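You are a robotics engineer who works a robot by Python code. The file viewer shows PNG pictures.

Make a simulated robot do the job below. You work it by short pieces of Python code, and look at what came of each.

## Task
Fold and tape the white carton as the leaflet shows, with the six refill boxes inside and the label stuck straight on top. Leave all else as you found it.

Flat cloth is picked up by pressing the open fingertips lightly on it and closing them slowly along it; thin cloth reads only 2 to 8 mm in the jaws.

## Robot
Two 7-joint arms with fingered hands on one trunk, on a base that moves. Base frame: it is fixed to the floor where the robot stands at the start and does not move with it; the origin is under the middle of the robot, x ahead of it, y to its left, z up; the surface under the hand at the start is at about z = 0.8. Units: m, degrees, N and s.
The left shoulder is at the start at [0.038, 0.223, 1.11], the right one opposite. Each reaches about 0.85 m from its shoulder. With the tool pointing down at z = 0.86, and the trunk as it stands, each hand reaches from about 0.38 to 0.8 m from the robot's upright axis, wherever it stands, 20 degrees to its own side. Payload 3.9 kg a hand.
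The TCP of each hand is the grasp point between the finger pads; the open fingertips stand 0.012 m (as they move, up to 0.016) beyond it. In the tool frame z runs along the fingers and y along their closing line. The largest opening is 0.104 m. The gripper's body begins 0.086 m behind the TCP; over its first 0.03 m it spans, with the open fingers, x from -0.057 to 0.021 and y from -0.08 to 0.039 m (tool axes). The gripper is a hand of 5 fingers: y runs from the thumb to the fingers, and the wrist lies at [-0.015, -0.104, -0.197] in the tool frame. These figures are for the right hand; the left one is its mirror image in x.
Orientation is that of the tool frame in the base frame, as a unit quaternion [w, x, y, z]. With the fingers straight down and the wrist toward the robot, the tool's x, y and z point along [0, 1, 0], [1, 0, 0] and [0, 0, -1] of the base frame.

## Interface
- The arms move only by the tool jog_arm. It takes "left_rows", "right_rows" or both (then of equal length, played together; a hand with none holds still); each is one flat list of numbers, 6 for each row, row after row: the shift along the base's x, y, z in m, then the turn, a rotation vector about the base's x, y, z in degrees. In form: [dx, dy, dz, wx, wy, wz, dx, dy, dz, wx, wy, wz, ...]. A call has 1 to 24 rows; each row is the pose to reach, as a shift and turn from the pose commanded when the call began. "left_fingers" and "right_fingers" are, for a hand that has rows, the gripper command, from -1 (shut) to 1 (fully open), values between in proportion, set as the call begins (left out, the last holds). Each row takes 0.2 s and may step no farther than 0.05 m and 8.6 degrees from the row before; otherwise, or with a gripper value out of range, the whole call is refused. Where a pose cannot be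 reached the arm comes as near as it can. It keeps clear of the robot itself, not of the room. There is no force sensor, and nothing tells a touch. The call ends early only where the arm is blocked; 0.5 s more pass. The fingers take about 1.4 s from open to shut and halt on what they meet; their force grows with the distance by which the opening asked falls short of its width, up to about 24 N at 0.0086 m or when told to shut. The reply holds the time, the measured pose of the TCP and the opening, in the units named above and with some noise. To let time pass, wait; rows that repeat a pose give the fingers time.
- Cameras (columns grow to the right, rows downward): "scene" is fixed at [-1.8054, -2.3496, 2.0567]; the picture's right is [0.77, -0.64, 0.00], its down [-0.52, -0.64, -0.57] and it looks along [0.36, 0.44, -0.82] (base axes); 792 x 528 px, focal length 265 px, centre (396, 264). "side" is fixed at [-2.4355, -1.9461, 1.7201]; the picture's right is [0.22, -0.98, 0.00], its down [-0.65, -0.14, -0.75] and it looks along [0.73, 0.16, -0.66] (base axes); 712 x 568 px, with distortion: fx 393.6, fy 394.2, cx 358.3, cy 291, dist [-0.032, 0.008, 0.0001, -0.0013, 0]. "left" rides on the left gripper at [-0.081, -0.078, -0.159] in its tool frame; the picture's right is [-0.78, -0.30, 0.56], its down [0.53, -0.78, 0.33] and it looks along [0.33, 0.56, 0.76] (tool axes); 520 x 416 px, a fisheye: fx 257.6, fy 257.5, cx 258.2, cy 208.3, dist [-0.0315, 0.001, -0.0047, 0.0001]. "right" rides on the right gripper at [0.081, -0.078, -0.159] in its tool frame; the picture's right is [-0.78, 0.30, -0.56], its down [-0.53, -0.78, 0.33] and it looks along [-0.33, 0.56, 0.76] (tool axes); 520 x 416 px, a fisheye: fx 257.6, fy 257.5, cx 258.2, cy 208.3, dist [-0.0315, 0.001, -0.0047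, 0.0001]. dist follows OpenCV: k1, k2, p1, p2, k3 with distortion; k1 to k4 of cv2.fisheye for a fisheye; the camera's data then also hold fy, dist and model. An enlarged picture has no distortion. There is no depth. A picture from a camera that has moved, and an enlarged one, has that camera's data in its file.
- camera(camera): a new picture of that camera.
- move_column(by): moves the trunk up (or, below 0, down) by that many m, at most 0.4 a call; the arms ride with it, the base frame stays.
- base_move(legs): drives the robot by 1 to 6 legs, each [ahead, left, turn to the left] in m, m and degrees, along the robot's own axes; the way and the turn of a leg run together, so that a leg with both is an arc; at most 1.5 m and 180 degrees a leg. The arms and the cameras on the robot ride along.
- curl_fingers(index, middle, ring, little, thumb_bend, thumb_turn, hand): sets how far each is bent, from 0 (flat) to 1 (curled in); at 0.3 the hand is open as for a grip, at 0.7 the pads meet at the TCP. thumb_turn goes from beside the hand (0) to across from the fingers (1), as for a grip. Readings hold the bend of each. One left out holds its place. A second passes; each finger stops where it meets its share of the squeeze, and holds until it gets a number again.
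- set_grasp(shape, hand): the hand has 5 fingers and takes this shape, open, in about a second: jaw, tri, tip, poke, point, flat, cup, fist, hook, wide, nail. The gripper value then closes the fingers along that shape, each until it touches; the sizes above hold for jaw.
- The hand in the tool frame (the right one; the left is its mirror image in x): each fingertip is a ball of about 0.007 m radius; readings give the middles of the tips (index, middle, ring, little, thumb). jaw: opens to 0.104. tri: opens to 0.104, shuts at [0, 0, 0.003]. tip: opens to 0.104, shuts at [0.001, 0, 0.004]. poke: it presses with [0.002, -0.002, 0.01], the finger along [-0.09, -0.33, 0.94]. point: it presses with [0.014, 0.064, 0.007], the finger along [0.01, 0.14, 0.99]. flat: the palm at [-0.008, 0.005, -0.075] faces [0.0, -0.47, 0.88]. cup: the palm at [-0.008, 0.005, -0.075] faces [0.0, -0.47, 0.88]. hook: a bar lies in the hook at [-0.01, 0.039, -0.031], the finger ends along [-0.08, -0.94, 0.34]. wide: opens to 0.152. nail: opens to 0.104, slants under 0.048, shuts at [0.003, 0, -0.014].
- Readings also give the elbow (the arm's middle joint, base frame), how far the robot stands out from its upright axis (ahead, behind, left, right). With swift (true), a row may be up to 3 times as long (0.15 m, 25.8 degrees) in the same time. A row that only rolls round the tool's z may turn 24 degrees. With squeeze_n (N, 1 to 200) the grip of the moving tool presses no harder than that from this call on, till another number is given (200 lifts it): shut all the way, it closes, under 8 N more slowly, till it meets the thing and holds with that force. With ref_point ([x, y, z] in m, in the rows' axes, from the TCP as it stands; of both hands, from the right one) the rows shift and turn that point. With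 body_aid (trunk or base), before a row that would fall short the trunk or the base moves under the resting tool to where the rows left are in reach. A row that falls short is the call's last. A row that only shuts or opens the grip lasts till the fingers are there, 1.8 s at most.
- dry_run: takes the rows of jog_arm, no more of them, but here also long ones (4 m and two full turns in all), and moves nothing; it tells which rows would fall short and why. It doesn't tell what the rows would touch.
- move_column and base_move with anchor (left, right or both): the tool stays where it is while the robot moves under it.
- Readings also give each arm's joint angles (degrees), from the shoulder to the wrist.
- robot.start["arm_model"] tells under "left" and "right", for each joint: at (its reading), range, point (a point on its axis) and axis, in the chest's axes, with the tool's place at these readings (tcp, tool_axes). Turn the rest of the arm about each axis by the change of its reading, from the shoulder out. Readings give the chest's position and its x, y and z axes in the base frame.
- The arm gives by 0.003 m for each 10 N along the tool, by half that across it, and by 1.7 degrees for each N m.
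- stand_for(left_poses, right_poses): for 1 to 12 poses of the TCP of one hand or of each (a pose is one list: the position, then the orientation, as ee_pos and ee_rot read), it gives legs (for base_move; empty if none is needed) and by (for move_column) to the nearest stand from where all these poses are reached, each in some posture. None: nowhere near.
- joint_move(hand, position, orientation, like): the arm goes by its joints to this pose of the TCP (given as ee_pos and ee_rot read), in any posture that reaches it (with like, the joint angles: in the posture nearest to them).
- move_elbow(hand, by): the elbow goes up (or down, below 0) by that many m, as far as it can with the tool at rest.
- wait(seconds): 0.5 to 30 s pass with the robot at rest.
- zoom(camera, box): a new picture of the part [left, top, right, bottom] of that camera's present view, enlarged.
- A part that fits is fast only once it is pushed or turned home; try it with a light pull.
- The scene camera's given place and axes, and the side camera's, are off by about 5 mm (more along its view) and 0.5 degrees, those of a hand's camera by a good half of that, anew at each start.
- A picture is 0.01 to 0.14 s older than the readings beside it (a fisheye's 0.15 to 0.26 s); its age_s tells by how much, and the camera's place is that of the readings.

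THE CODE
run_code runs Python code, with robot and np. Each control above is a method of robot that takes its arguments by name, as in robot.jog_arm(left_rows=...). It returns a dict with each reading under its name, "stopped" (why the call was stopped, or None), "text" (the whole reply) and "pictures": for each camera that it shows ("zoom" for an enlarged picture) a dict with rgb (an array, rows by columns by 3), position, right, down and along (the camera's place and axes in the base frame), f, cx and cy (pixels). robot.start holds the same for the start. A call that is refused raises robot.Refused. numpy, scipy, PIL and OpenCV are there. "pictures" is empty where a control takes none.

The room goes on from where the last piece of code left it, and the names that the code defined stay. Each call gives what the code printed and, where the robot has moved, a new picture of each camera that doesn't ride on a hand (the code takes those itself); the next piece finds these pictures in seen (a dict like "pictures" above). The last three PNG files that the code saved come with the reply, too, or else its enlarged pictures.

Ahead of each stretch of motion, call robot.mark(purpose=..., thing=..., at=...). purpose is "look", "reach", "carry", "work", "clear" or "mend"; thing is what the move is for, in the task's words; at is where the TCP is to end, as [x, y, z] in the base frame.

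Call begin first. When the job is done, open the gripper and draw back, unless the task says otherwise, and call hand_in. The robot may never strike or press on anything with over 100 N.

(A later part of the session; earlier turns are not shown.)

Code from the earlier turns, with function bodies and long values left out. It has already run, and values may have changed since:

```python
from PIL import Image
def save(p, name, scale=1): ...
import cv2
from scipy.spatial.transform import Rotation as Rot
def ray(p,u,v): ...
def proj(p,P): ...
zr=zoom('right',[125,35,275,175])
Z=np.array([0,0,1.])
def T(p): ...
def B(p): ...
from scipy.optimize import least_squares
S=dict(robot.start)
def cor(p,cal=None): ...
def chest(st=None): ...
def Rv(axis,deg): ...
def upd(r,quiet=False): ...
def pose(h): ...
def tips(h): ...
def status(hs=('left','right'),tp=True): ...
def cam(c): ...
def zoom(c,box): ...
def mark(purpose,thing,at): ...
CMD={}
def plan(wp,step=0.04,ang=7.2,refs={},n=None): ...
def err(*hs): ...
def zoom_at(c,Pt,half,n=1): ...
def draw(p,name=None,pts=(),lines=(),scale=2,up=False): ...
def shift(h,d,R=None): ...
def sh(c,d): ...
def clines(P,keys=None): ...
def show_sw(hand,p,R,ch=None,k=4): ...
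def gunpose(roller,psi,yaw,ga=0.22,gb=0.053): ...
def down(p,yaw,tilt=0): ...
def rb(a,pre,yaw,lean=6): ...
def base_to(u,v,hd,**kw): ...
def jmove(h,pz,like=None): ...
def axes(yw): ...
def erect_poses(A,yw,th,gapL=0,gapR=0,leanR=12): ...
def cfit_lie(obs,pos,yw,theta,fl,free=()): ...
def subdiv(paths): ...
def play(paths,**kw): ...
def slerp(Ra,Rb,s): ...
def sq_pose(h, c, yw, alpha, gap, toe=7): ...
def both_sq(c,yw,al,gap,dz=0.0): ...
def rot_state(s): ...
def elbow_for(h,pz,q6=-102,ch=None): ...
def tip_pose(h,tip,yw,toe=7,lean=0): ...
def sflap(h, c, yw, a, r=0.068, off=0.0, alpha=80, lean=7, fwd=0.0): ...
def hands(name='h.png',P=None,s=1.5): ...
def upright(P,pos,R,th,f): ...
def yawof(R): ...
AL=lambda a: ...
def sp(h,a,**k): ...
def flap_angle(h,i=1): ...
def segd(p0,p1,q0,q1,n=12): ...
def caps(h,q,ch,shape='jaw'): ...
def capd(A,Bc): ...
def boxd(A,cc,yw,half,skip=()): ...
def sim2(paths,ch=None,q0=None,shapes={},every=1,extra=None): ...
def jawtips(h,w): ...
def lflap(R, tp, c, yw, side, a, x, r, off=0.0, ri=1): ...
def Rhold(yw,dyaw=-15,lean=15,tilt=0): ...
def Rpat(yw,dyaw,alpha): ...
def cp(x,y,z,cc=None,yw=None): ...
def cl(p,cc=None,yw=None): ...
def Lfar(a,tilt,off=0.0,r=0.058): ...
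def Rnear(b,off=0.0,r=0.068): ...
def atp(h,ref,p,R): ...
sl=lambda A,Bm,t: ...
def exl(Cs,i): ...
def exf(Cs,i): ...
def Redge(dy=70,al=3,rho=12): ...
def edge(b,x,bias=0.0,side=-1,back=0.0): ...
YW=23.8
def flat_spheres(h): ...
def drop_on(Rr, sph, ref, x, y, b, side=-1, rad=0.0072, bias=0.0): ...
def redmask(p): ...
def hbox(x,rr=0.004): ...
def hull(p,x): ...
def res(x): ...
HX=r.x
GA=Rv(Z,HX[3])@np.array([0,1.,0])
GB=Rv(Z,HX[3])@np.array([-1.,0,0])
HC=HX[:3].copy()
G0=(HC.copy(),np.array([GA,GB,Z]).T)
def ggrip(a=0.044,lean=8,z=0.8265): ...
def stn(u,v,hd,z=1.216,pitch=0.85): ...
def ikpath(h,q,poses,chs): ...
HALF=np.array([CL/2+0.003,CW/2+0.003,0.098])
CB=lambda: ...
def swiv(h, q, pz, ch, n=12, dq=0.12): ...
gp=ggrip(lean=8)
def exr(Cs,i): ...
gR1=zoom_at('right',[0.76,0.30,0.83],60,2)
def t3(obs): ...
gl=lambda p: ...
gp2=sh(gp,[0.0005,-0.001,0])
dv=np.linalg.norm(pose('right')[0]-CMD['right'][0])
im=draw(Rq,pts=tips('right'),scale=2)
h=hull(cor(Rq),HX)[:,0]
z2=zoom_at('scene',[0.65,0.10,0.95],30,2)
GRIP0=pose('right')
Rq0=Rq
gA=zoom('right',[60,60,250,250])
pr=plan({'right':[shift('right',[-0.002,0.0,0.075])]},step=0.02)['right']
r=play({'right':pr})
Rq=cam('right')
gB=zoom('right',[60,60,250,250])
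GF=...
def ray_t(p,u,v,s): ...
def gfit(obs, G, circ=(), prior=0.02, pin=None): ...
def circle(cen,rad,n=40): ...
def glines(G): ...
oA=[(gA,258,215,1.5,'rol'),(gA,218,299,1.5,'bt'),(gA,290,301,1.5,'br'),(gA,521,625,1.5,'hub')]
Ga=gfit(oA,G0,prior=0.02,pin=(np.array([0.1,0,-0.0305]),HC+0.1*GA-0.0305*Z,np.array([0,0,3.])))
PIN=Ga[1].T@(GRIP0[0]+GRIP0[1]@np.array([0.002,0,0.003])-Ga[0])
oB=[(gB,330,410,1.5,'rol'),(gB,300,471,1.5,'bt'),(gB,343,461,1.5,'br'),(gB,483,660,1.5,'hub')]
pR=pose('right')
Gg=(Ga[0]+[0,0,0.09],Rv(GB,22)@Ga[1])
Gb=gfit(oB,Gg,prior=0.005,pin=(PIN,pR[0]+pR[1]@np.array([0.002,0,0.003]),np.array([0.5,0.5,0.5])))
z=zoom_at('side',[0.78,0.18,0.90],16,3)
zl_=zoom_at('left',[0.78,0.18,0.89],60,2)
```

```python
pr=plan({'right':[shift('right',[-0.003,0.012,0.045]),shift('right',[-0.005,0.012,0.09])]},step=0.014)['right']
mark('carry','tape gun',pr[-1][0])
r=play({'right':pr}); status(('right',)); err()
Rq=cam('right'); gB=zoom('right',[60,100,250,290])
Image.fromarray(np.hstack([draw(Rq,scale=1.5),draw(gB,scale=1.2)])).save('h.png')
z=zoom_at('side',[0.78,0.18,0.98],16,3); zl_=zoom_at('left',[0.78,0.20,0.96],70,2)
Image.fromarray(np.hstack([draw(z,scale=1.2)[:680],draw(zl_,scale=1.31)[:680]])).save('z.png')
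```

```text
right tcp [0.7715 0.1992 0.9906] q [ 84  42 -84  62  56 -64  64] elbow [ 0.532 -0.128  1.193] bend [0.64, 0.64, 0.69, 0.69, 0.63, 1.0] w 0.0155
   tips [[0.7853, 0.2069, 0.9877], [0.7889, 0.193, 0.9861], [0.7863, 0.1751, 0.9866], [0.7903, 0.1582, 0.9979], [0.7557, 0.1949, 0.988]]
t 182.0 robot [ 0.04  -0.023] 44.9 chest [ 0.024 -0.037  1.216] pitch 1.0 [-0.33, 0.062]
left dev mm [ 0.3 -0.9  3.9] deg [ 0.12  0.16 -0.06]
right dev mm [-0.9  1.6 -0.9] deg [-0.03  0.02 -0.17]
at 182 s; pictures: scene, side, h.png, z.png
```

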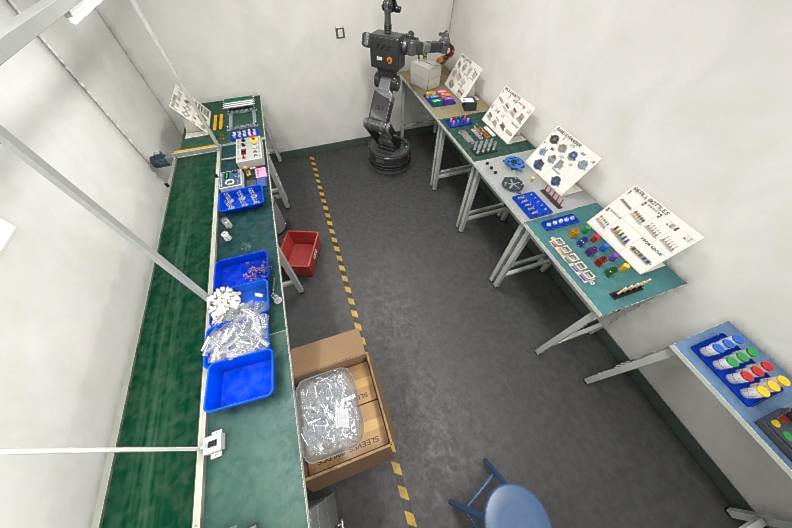

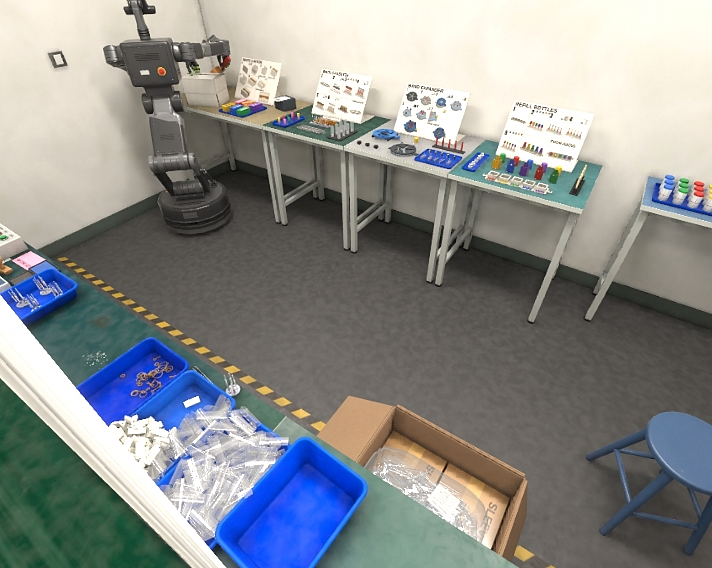

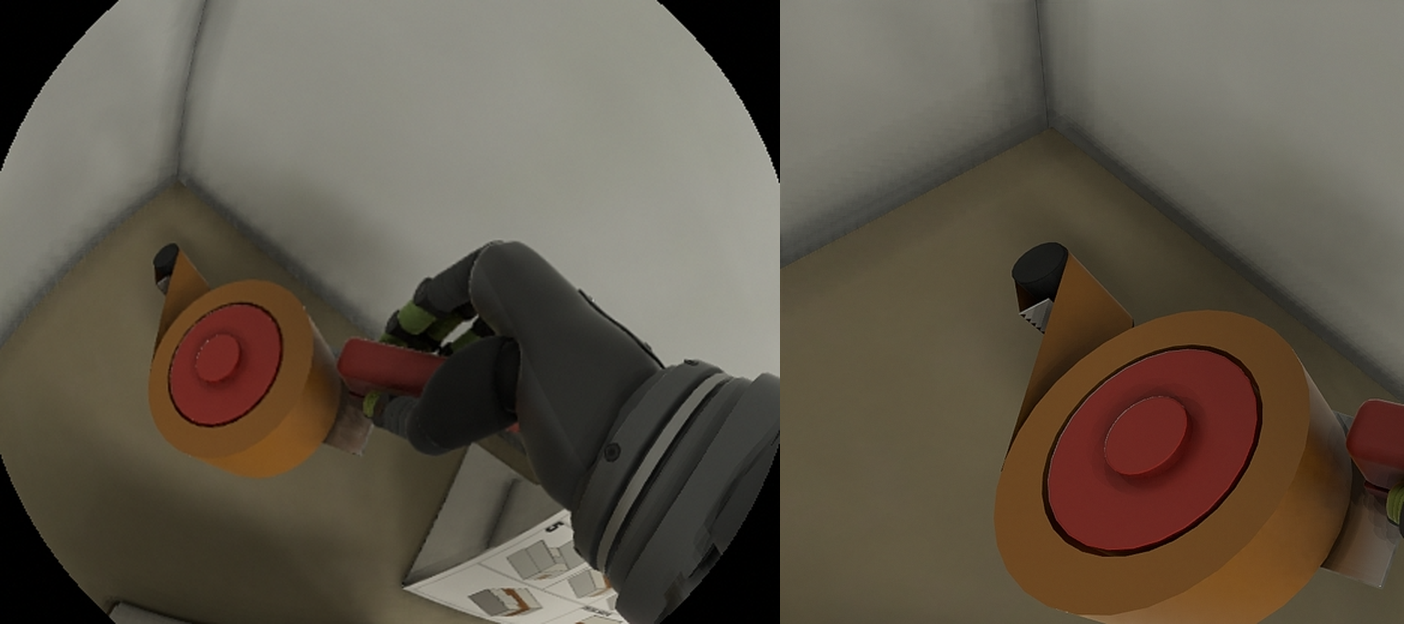

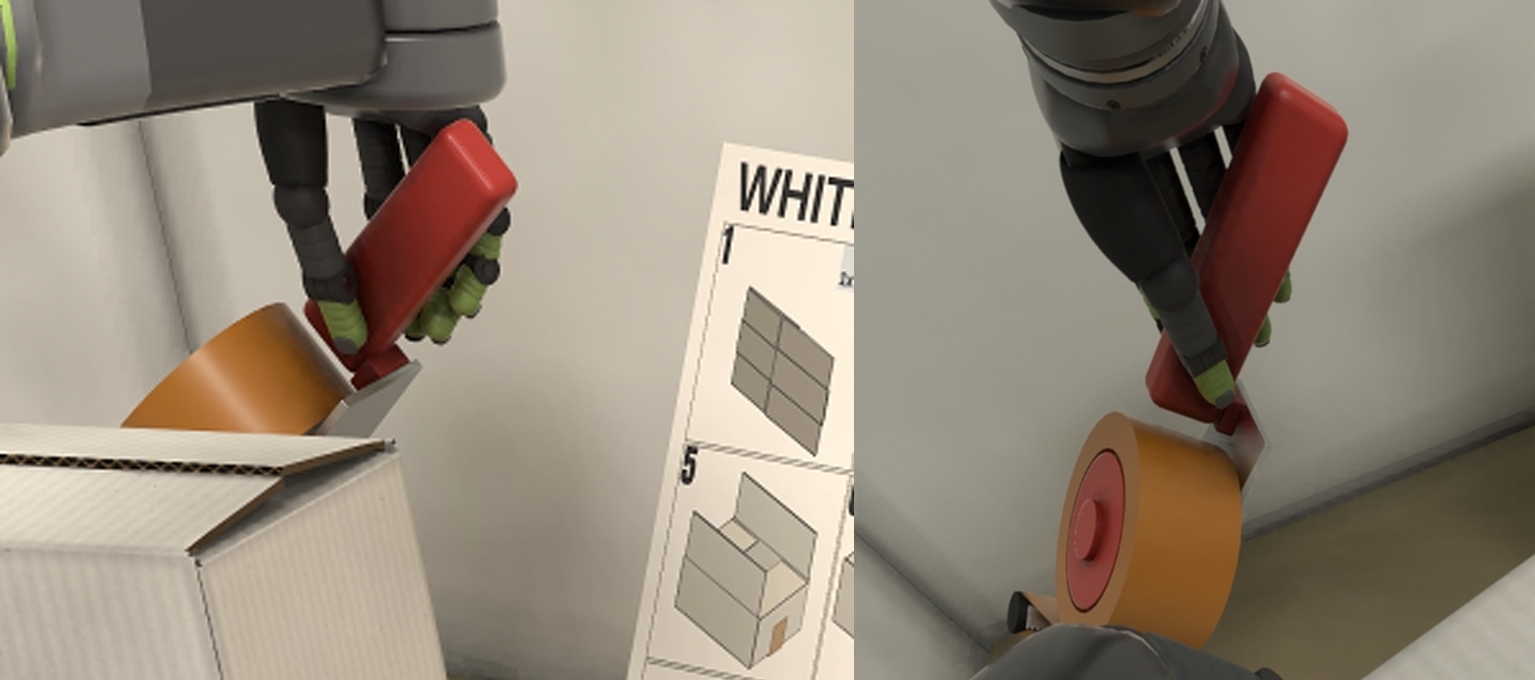

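```python
def pinp(): 
    p,Rr=pose('right'); return p+Rr@np.array([0.002,0,0.003])
oB=[(gB,260,265,1.2,'rol'),(gB,238,315,1.2,'bt'),(gB,267,299,1.2,'br'),(gB,365,434,1.2,'hub')]
Gg=(pinp()-Rv(GB,42)@Ga[1]@PIN,Rv(GB,42)@Ga[1])
Gb=gfit(oB,Gg,prior=0.005,pin=(PIN,pinp(),np.array([0.5,0.5,0.5]))); pR=pose('right')
print('rot',np.degrees(Rot.from_matrix(G0[1].T@Gb[1]).as_rotvec()).round(1),'roller bottom z',(Gb[0]+Gb[1]@np.array([0.24,-0.0364,-0.027]))[2].round(4))
print('tips in gun',((tips('right')-Gb[0])@Gb[1]).round(4)); print('gun axes in tool',(pR[1].T@Gb[1]).T.round(3))
mark('carry','tape gun',pR[0])
r=upd(robot.curl_fingers(hand='right',index=0.74,middle=0.74,ring=0.86,little=0.95,thumb_bend=0.74,thumb_turn=1.0)); status(('right',)); err('right')
Rq=cam('right'); gB=zoom('right',[60,100,250,290])
Image.fromarray(np.hstack([draw(Rq,lines=glines(Gb),scale=1.5),draw(gB,scale=1.2)])).save('h.png')
z=zoom_at('side',[0.78,0.18,0.98],16,3); zl_=zoom_at('left',[0.78,0.20,0.96],70,2)
Image.fromarray(np.hstack([draw(z,scale=1.2)[:680],draw(zl_,scale=1.31)[:680]])).save('z.png')
```

```text
res [0.3 0.3 0.2 0.4] []
rot [-5.4 38.  -0.4] roller bottom z 0.8568
tips in gun [[ 0.0489 -0.0164 -0.0076]
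 [ 0.0385 -0.0168 -0.0177]
 [ 0.0246 -0.0105 -0.0273]
 [ 0.004  -0.0117 -0.0291]
 [ 0.0427  0.015  -0.0084]]
gun axes in tool [[ 0.695  0.034  0.718]
 [-0.039 -0.996  0.085]
 [ 0.717 -0.087 -0.691]]
right tcp [0.7716 0.199  0.9902] q [ 84  42 -84  62  56 -64  64] elbow [ 0.532 -0.128  1.193] bend [0.66, 0.67, 0.71, 0.75, 0.7, 1.0] w 0.0186
   tips [[0.7834, 0.2084, 0.987], [0.7858, 0.1906, 0.9861], [0.7812, 0.1728, 0.9896], [0.7764, 0.1581, 1.0022], [0.7523, 0.1952, 0.9846]]
t 183.4 robot [ 0.04  -0.023] 45.0 chest [ 0.024 -0.037  1.216] pitch 1.0 [-0.33, 0.062]
right dev mm [-0.7  1.5 -1.3] deg [-0.03  0.02 -0.17]
at 183 s; pictures: scene, side, h.png, z.png
```

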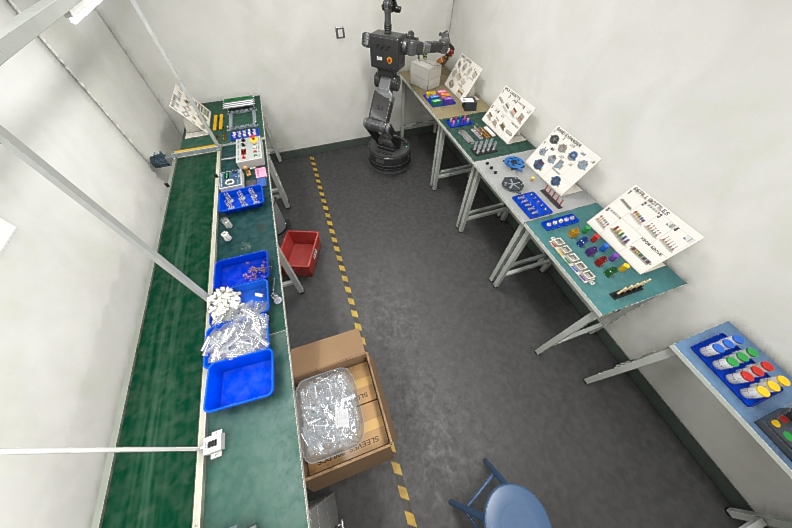

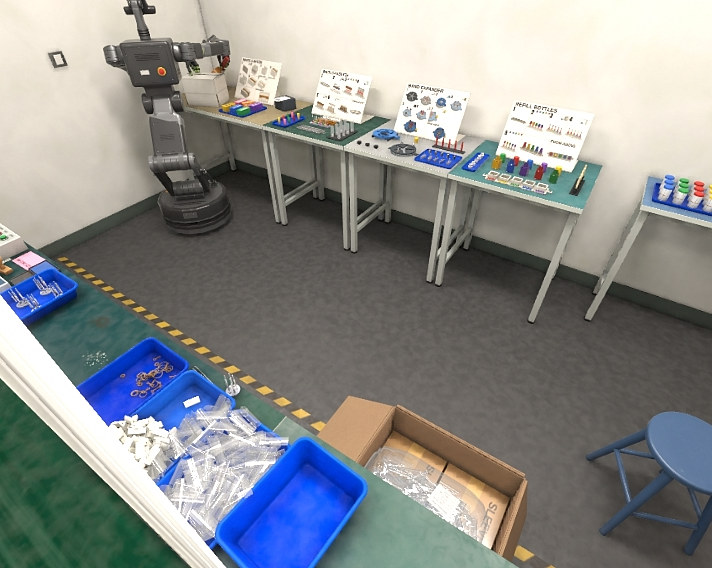

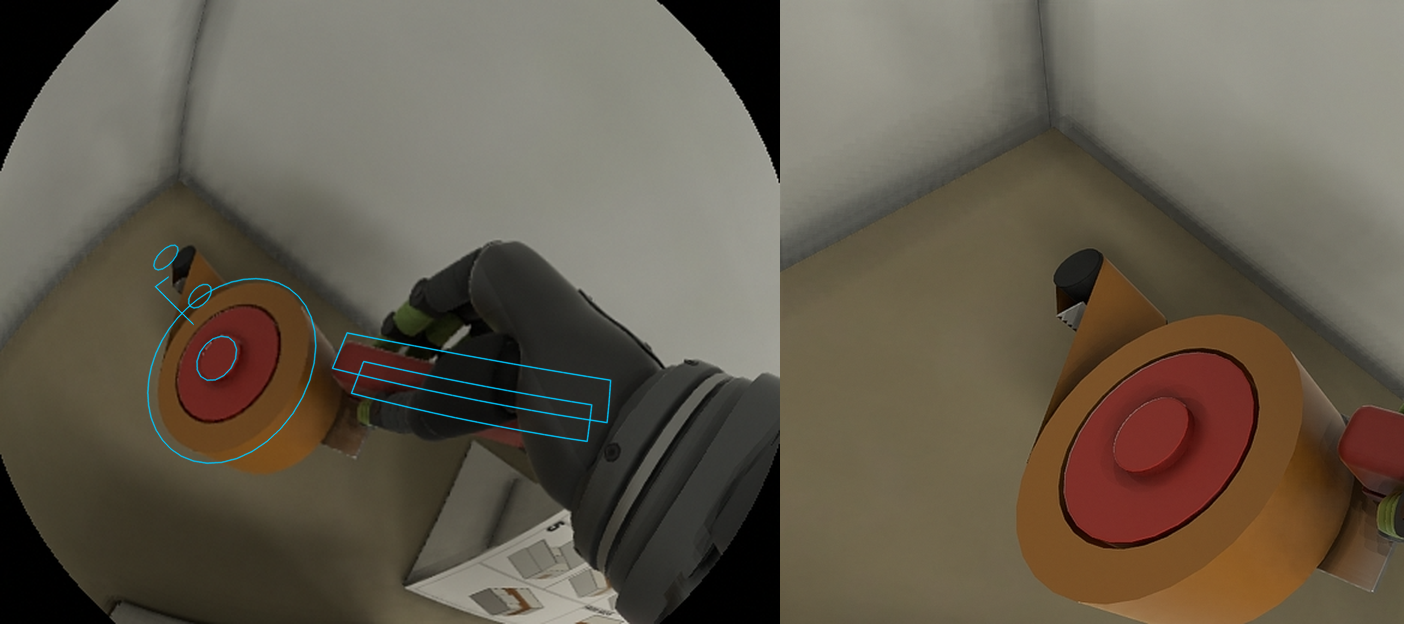

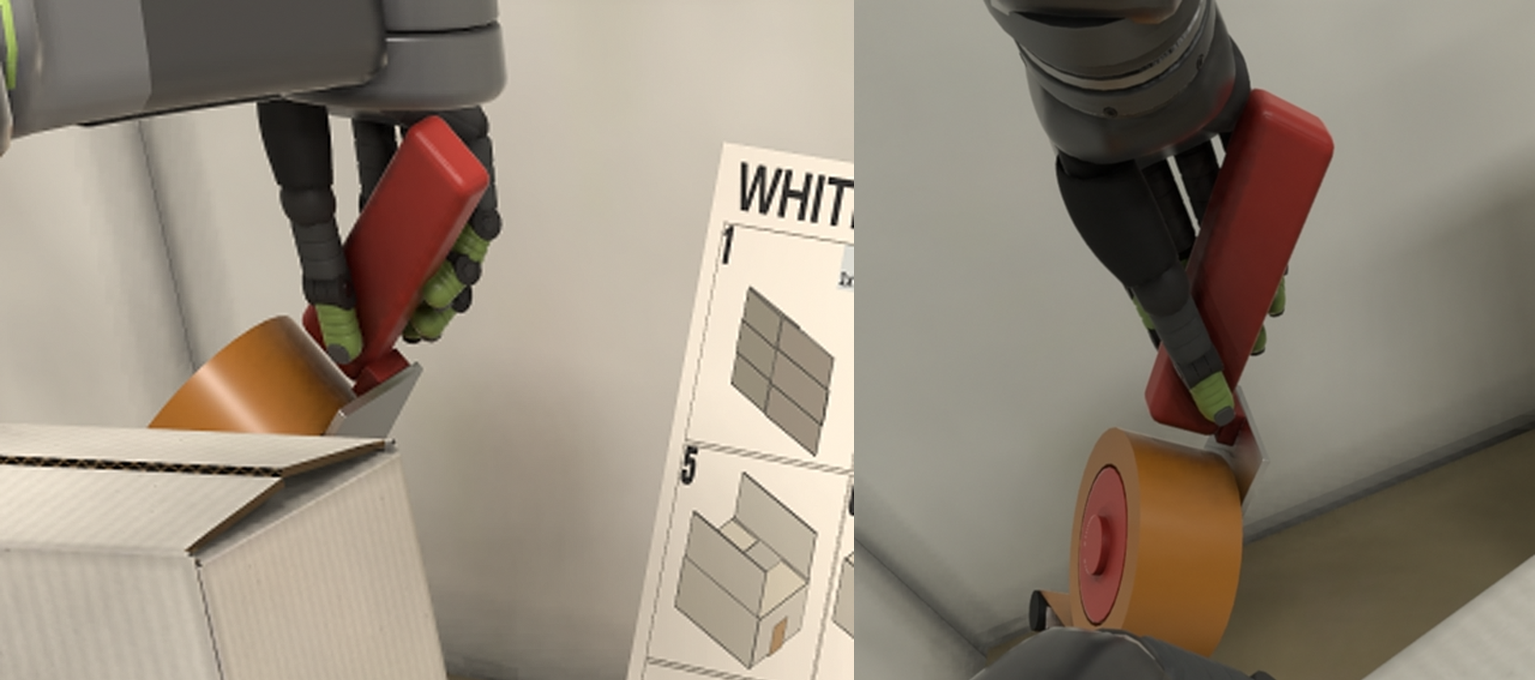

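```python
print(np.round(S['right_fingertips'],4).tolist()); print(r['text'][-900:])
s_=1.31
oB=[(gB,298,270,1.2,'rol'),(gB,276,317,1.2,'bt'),(gB,303,301,1.2,'br'),(gB,371,434,1.2,'hub'),(zl_,183,608,s_,'rol'),(zl_,237,545,s_,'hub')]
Gb2=gfit(oB,Gb,prior=0.005,pin=(PIN,pinp(),np.array([0.15,0.15,0.15]))); pR=pose('right')
print('tips in gun',((tips('right')-Gb2[0])@Gb2[1]).round(4)); print('gun axes in tool',(pR[1].T@Gb2[1]).T.round(3))
Image.fromarray(np.hstack([draw(Rq,lines=glines(Gb2),scale=1.5),draw(zl_,lines=glines(Gb2),scale=1.2),draw(z,lines=glines(Gb2),scale=624/571)[:624,:600]])).save('h.png')
```

```text
[[0.0065, 0.0133, 0.0041], [-0.0114, 0.0123, 0.0025], [-0.0274, 0.0045, -0.0032], [-0.039, -0.003, -0.0176], [-0.0009, -0.0197, 0.0055]]
7, 0.0356, 0.0037], [0.0269, 0.0363, -0.0004], [0.0416, 0.0379, -0.0125], [0.0002, -0.0362, 0.0033]]
left_joint angles: [67.5, 3.6, -69.0, 97.7, 45.5, -74.2, 53.8]
left_elbow: [0.2234, 0.3028, 1.0954]
right_ee_pos: [0.7923, -0.0852, 0.9902]
right_ee_rot: [-0.045, 0.763, 0.643, 0.053]
right_grip_width: 0.0186
right_shape: fingers
right_bend: [0.66, 0.67, 0.71, 0.75, 0.7, 1.0]
right_fingertips: [[0.0065, 0.0133, 0.0041], [-0.0114, 0.0123, 0.0025], [-0.0274, 0.0045, -0.0032], [-0.039, -0.003, -0.0176], [-0.0009, -0.0197, 0.0055]]
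right_joint angles: [84.5, 41.7, -83.6, 62.3, 56.3, -63.6, 64.2]
right_elbow: [0.4526, -0.3067, 1.193]
trunk travel left (down, up): [-0.33, 0.062]
robot x, y, heading: [0.0295, -0.0354, 24.4]
stands out: [0.714, 0.347, 0.286, 0.494]
chest position: [0.009, -0.0433, 1.2161]
chest axes: [[0.9094, 0.4155, -0.0166], [-0.4155, 0.9096, 0.0018], [0.0159, 0.0053, 0.9999]]
res [0.6 0.5 0.6 0.7 0.6 0.8] []
tips in gun [[ 0.0507 -0.0178 -0.0057]
 [ 0.038  -0.0171 -0.0185]
 [ 0.0226 -0.0103 -0.0265]
 [ 0.0033 -0.0052 -0.0258]
 [ 0.043   0.015  -0.009 ]]
gun axes in tool [[ 0.633  0.126  0.764]
 [ 0.001 -0.987  0.161]
 [ 0.774 -0.102 -0.625]]
Traceback (most recent call last):
  File "code128", line 6, in <module>
    Image.fromarray(np.hstack([draw(Rq,lines=glines(Gb2),scale=1.5),draw(zl_,lines=glines(Gb2),scale=1.2),draw(z,lines=glines(Gb2),scale=624/571)[:624,:600]])).save('h.png')
                    ~~~~~~~~~^^^^^^^^^^^^^^^^^^^^^^^^^^^^^^^^^^^^^^^^^^^^^^^^^^^^^^^^^^^^^^^^^^^^^^^^^^^^^^^^^^^^^^^^^^^^^^^^^^^^^^^^^^^^^^^^^^^^^^^^^^^^^^^^^
ValueError: all the input array dimensions except for the concatenation axis must match exactly, but along dimension 0, the array at index 0 has size 624 and the array at index 2 has size 623
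at 183 s; pictures: none, as the robot has not moved
```

```python
r=upd(robot.curl_fingers(hand='right',thumb_bend=0.86)); status(('right',),False); print(np.round(S['right_fingertips'],4).tolist())
Rq=cam('right'); gB=zoom('right',[60,100,250,290]); zl_=zoom_at('left',[0.78,0.20,0.96],70,2)
Image.fromarray(np.hstack([draw(gB,lines=glines(Gb2),scale=1.5),draw(zl_,lines=glines(Gb2),scale=1.5)])).save('h.png')
```

```text
right tcp [0.7731 0.1988 0.9906] q [ 84  42 -84  62  56 -64  64] elbow [ 0.53  -0.128  1.191] bend [0.66, 0.67, 0.72, 0.76, 0.7, 1.0] w 0.0177
t 184.4 robot [ 0.04  -0.023] 45.0 chest [ 0.023 -0.037  1.216] pitch 1.0 [-0.33, 0.062]
[[0.0077, 0.0128, 0.0036], [-0.0118, 0.012, 0.0024], [-0.0274, 0.0045, -0.0032], [-0.0388, -0.0031, -0.0182], [-0.001, -0.0188, 0.0054]]
at 184 s; pictures: scene, side, h.png
```

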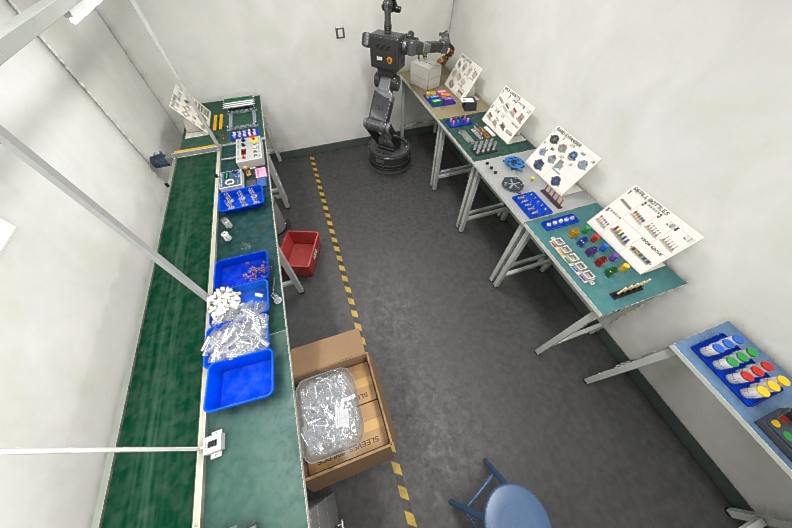

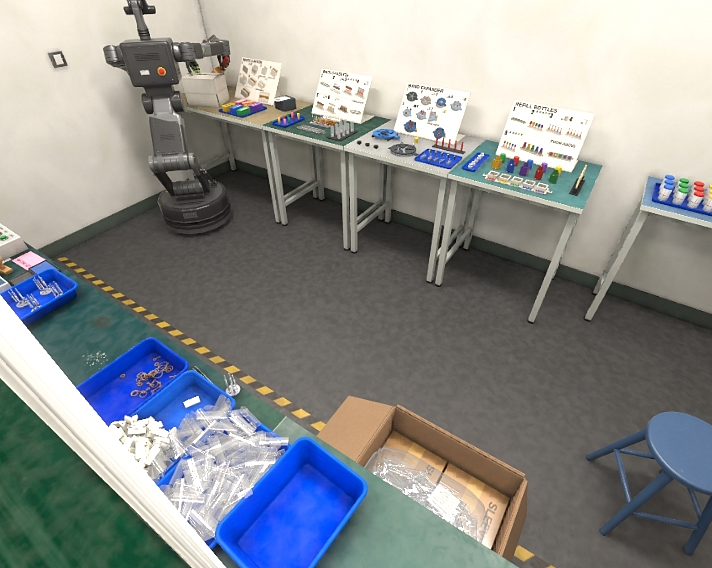

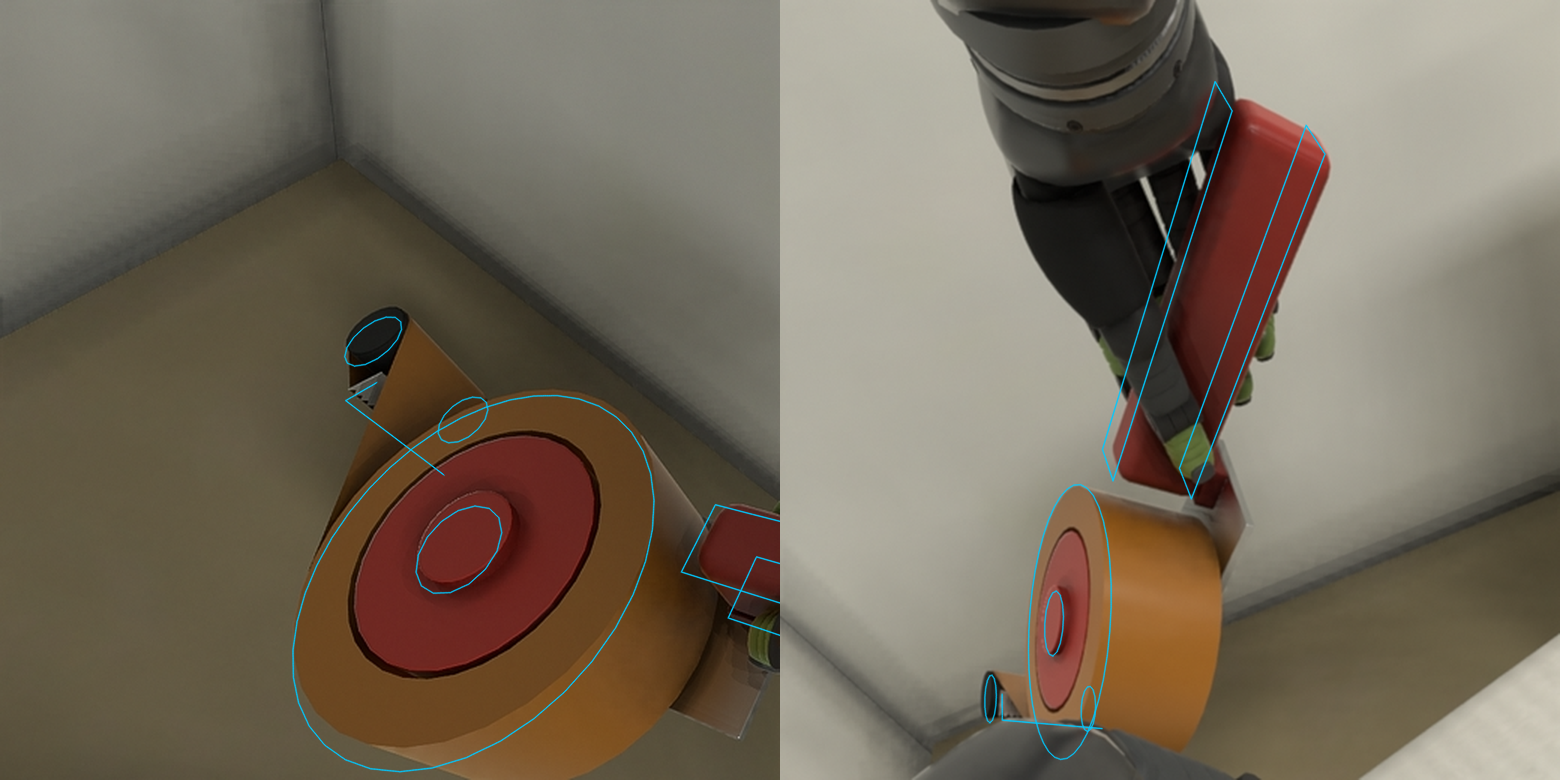

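```python
def disc_pts(p,seed,n=28):
    m=redmask(p); m=cv2.morphologyEx(m,cv2.MORPH_OPEN,np.ones((3,3),np.uint8)); k,lab=cv2.connectedComponents(m); ys,xs=np.nonzero(lab); k=lab[ys,xs][np.argmin((xs-seed[0])**2+(ys-seed[1])**2)]
    ct=max(cv2.findContours((lab==k).astype(np.uint8),cv2.RETR_EXTERNAL,cv2.CHAIN_APPROX_NONE)[0],key=len)[:,0].astype(float); H,W=m.shape
    ct=ct[(ct[:,0]>2)&(ct[:,1]>2)&(ct[:,0]<W-3)&(ct[:,1]<H-3)]; return ct[::max(1,len(ct)//n)]
def onplane(G,p,u,v,s,cz):
    o,d=ray_t(p,u,v,s); ol=G[1].T@(o-G[0]); dl=G[1].T@d; return ol+dl*(cz-ol[2])/dl[2]
for p,G,seed in((gA,Ga,(300,380)),(Rq0,Ga,(130,200)),(zr,G0,(250,250)),(gR1,G0,None)):
    if seed is None: seed=proj(cor(p),B(G[0]+G[1]@(GF['hub']+[0.02,0,0])))
    for cz in (0.0225,0.0245):
        q=np.array([onplane(G,p,u,v,1,cz) for u,v in disc_pts(p,seed)]); A=np.c_[2*q[:,:2],np.ones(len(q))]; s_=np.linalg.lstsq(A,(q[:,:2]**2).sum(1),rcond=None)[0]; print(cz,s_[:2].round(4),np.sqrt(s_[2]+s_[:2]@s_[:2]).round(4),end=' | ')
    print()
print('plate corner',onplane(Ga,Rq0,335,446,1.5,-0.028).round(4),onplane(G0,zr,220*zr['rgb'].shape[1]/390,256*zr['rgb'].shape[0]/312,1,-0.028).round(4))
print('tape corner',onplane(Ga,gA,346,372,1.5,-0.024).round(4),'tape top',onplane(Ga,gA,323,240,1.5,0.0225).round(4))
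save(gB,'h.png',2); save(zl_,'z.png',2)
```

```text
0.0225 [0.1238 0.0246] 0.0359 | 0.0245 [0.1235 0.0253] 0.0355 | 
0.0225 [0.1243 0.0241] 0.0358 | 0.0245 [0.124  0.0249] 0.0353 | 
0.0225 [0.1231 0.024 ] 0.0359 | 0.0245 [0.1223 0.026 ] 0.0356 | 
0.0225 [0.123  0.0227] 0.036 | 0.0245 [0.1225 0.0237] 0.0358 | 
plate corner [ 0.051   0.0399 -0.028 ] [ 0.0489  0.0385 -0.028 ]
tape corner [ 0.2171 -0.0407 -0.024 ] tape top [ 0.2168 -0.0417  0.0225]
at 184 s; pictures: h.png, z.png
```

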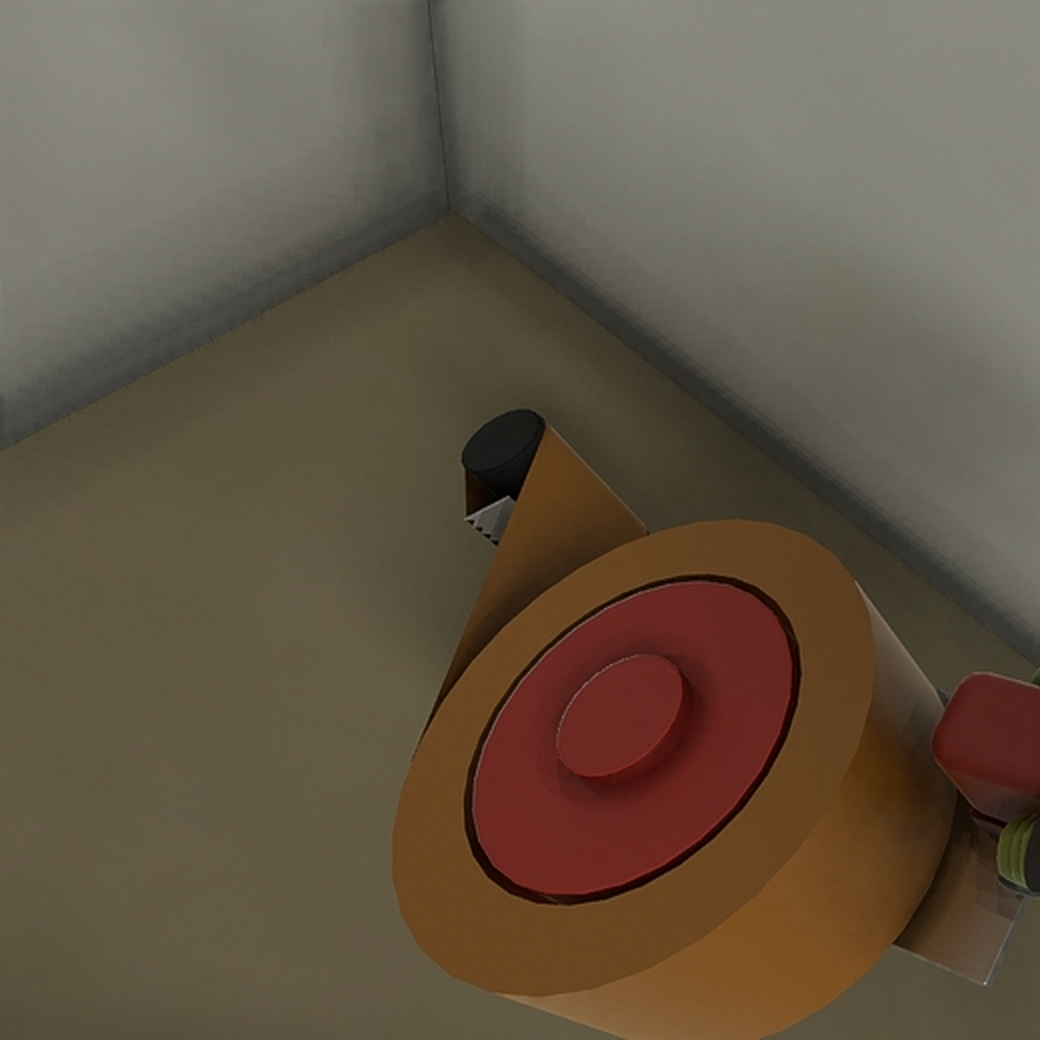

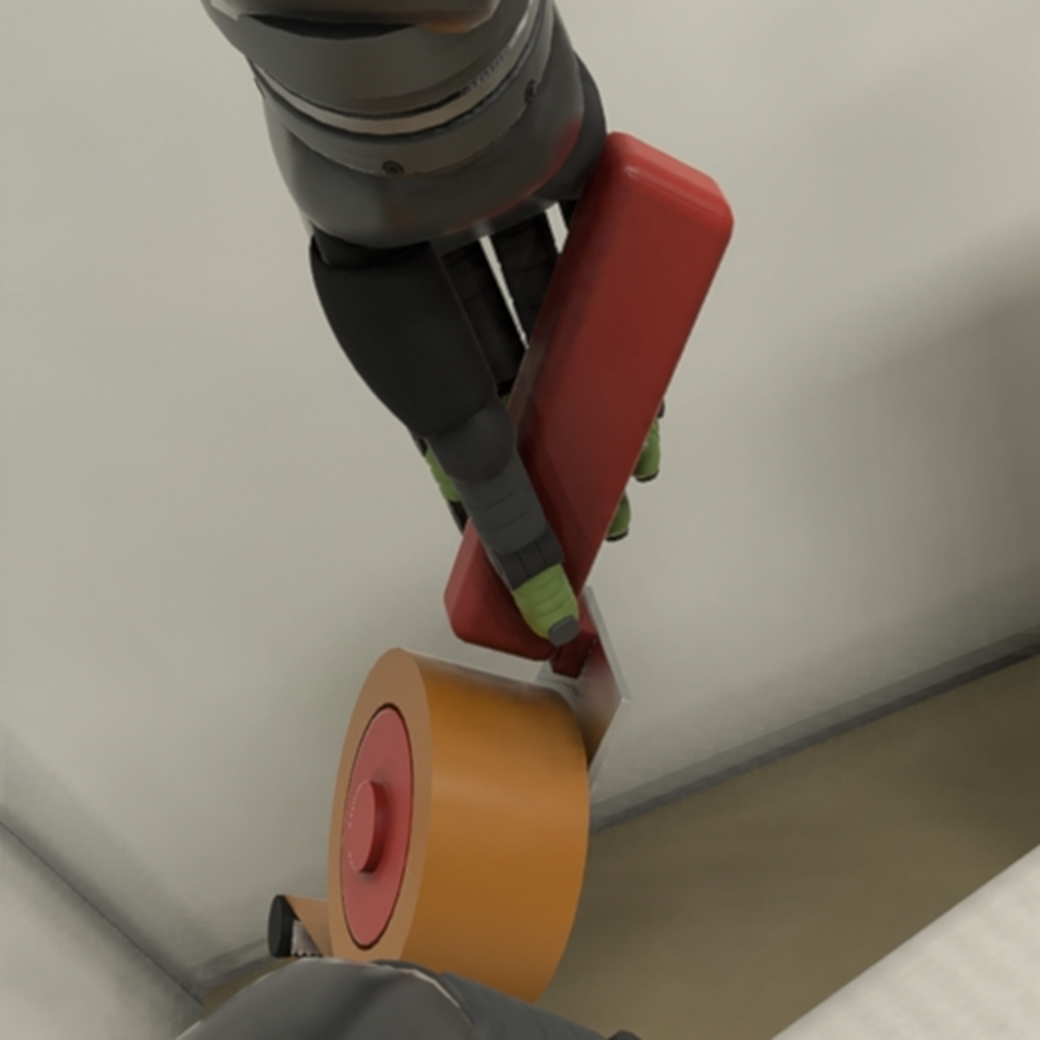

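```python
GF['pc']=np.array([0.050,0.0392,-0.028]); DISC=(np.array([0.1239,0.0245,0.0228]),0.0358)
oB=[(gB,503,441,2,'rol'),(gB,465,518,2,'bt'),(gB,508,497,2,'br'),(gB,621,716,2,'hub'),(gB,986,985,2,'pc'),(zl_,276,926,2,'rol'),(zl_,360,826,2,'hub'),(zl_,624,700,2,'pc')]
ci=[(gB,u,v,1)+DISC for u,v in disc_pts(gB,(270,390),16)]+[(zl_,u,v,1)+DISC for u,v in disc_pts(zl_,(192,380),10)]
Gb2=gfit(oB,Gb2,ci,prior=0.005); pR=pose('right')
print('tips in gun',((tips('right')-Gb2[0])@Gb2[1]).round(4)); print('gun axes in tool',(pR[1].T@Gb2[1]).T.round(3))
Image.fromarray(np.hstack([draw(gB,lines=glines(Gb2),scale=1.5),draw(zl_,lines=glines(Gb2),scale=1.5)])).save('h.png')
def inhand(G):
    p,Rr=pose('right'); return Rr.T@(G[0]-p),Rr.T@G[1]
GH=inhand(Gb2); RO=np.array([0.2284,-0.0364,-0.001]); print('roller in tool',(GH[0]+GH[1]@RO).round(4))
```

```text
res [0.4 0.5 0.1 1.3 0.4 0.9 0.8 1.6] [-0.3 -0.6 -0.5 -0.5 -0.4 -0.3 -0.4 -0.3 -0.3 -0.4 -0.1  0.2  0.6  0.5  0.2  0.5 -0.6 -2.5 -2.7 -2.9 -1.2  0.4  2.   2.2  2.3  0.7 -0.9]
tips in gun [[ 0.0506 -0.0175 -0.0045]
 [ 0.0371 -0.0174 -0.0186]
 [ 0.0219 -0.0112 -0.0265]
 [ 0.0022 -0.0063 -0.0251]
 [ 0.0421  0.0138 -0.0098]]
gun axes in tool [[ 0.64   0.133  0.757]
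 [ 0.026 -0.988  0.152]
 [ 0.768 -0.078 -0.635]]
roller in tool [0.1236 0.0549 0.1332]
at 184 s; pictures: h.png
```

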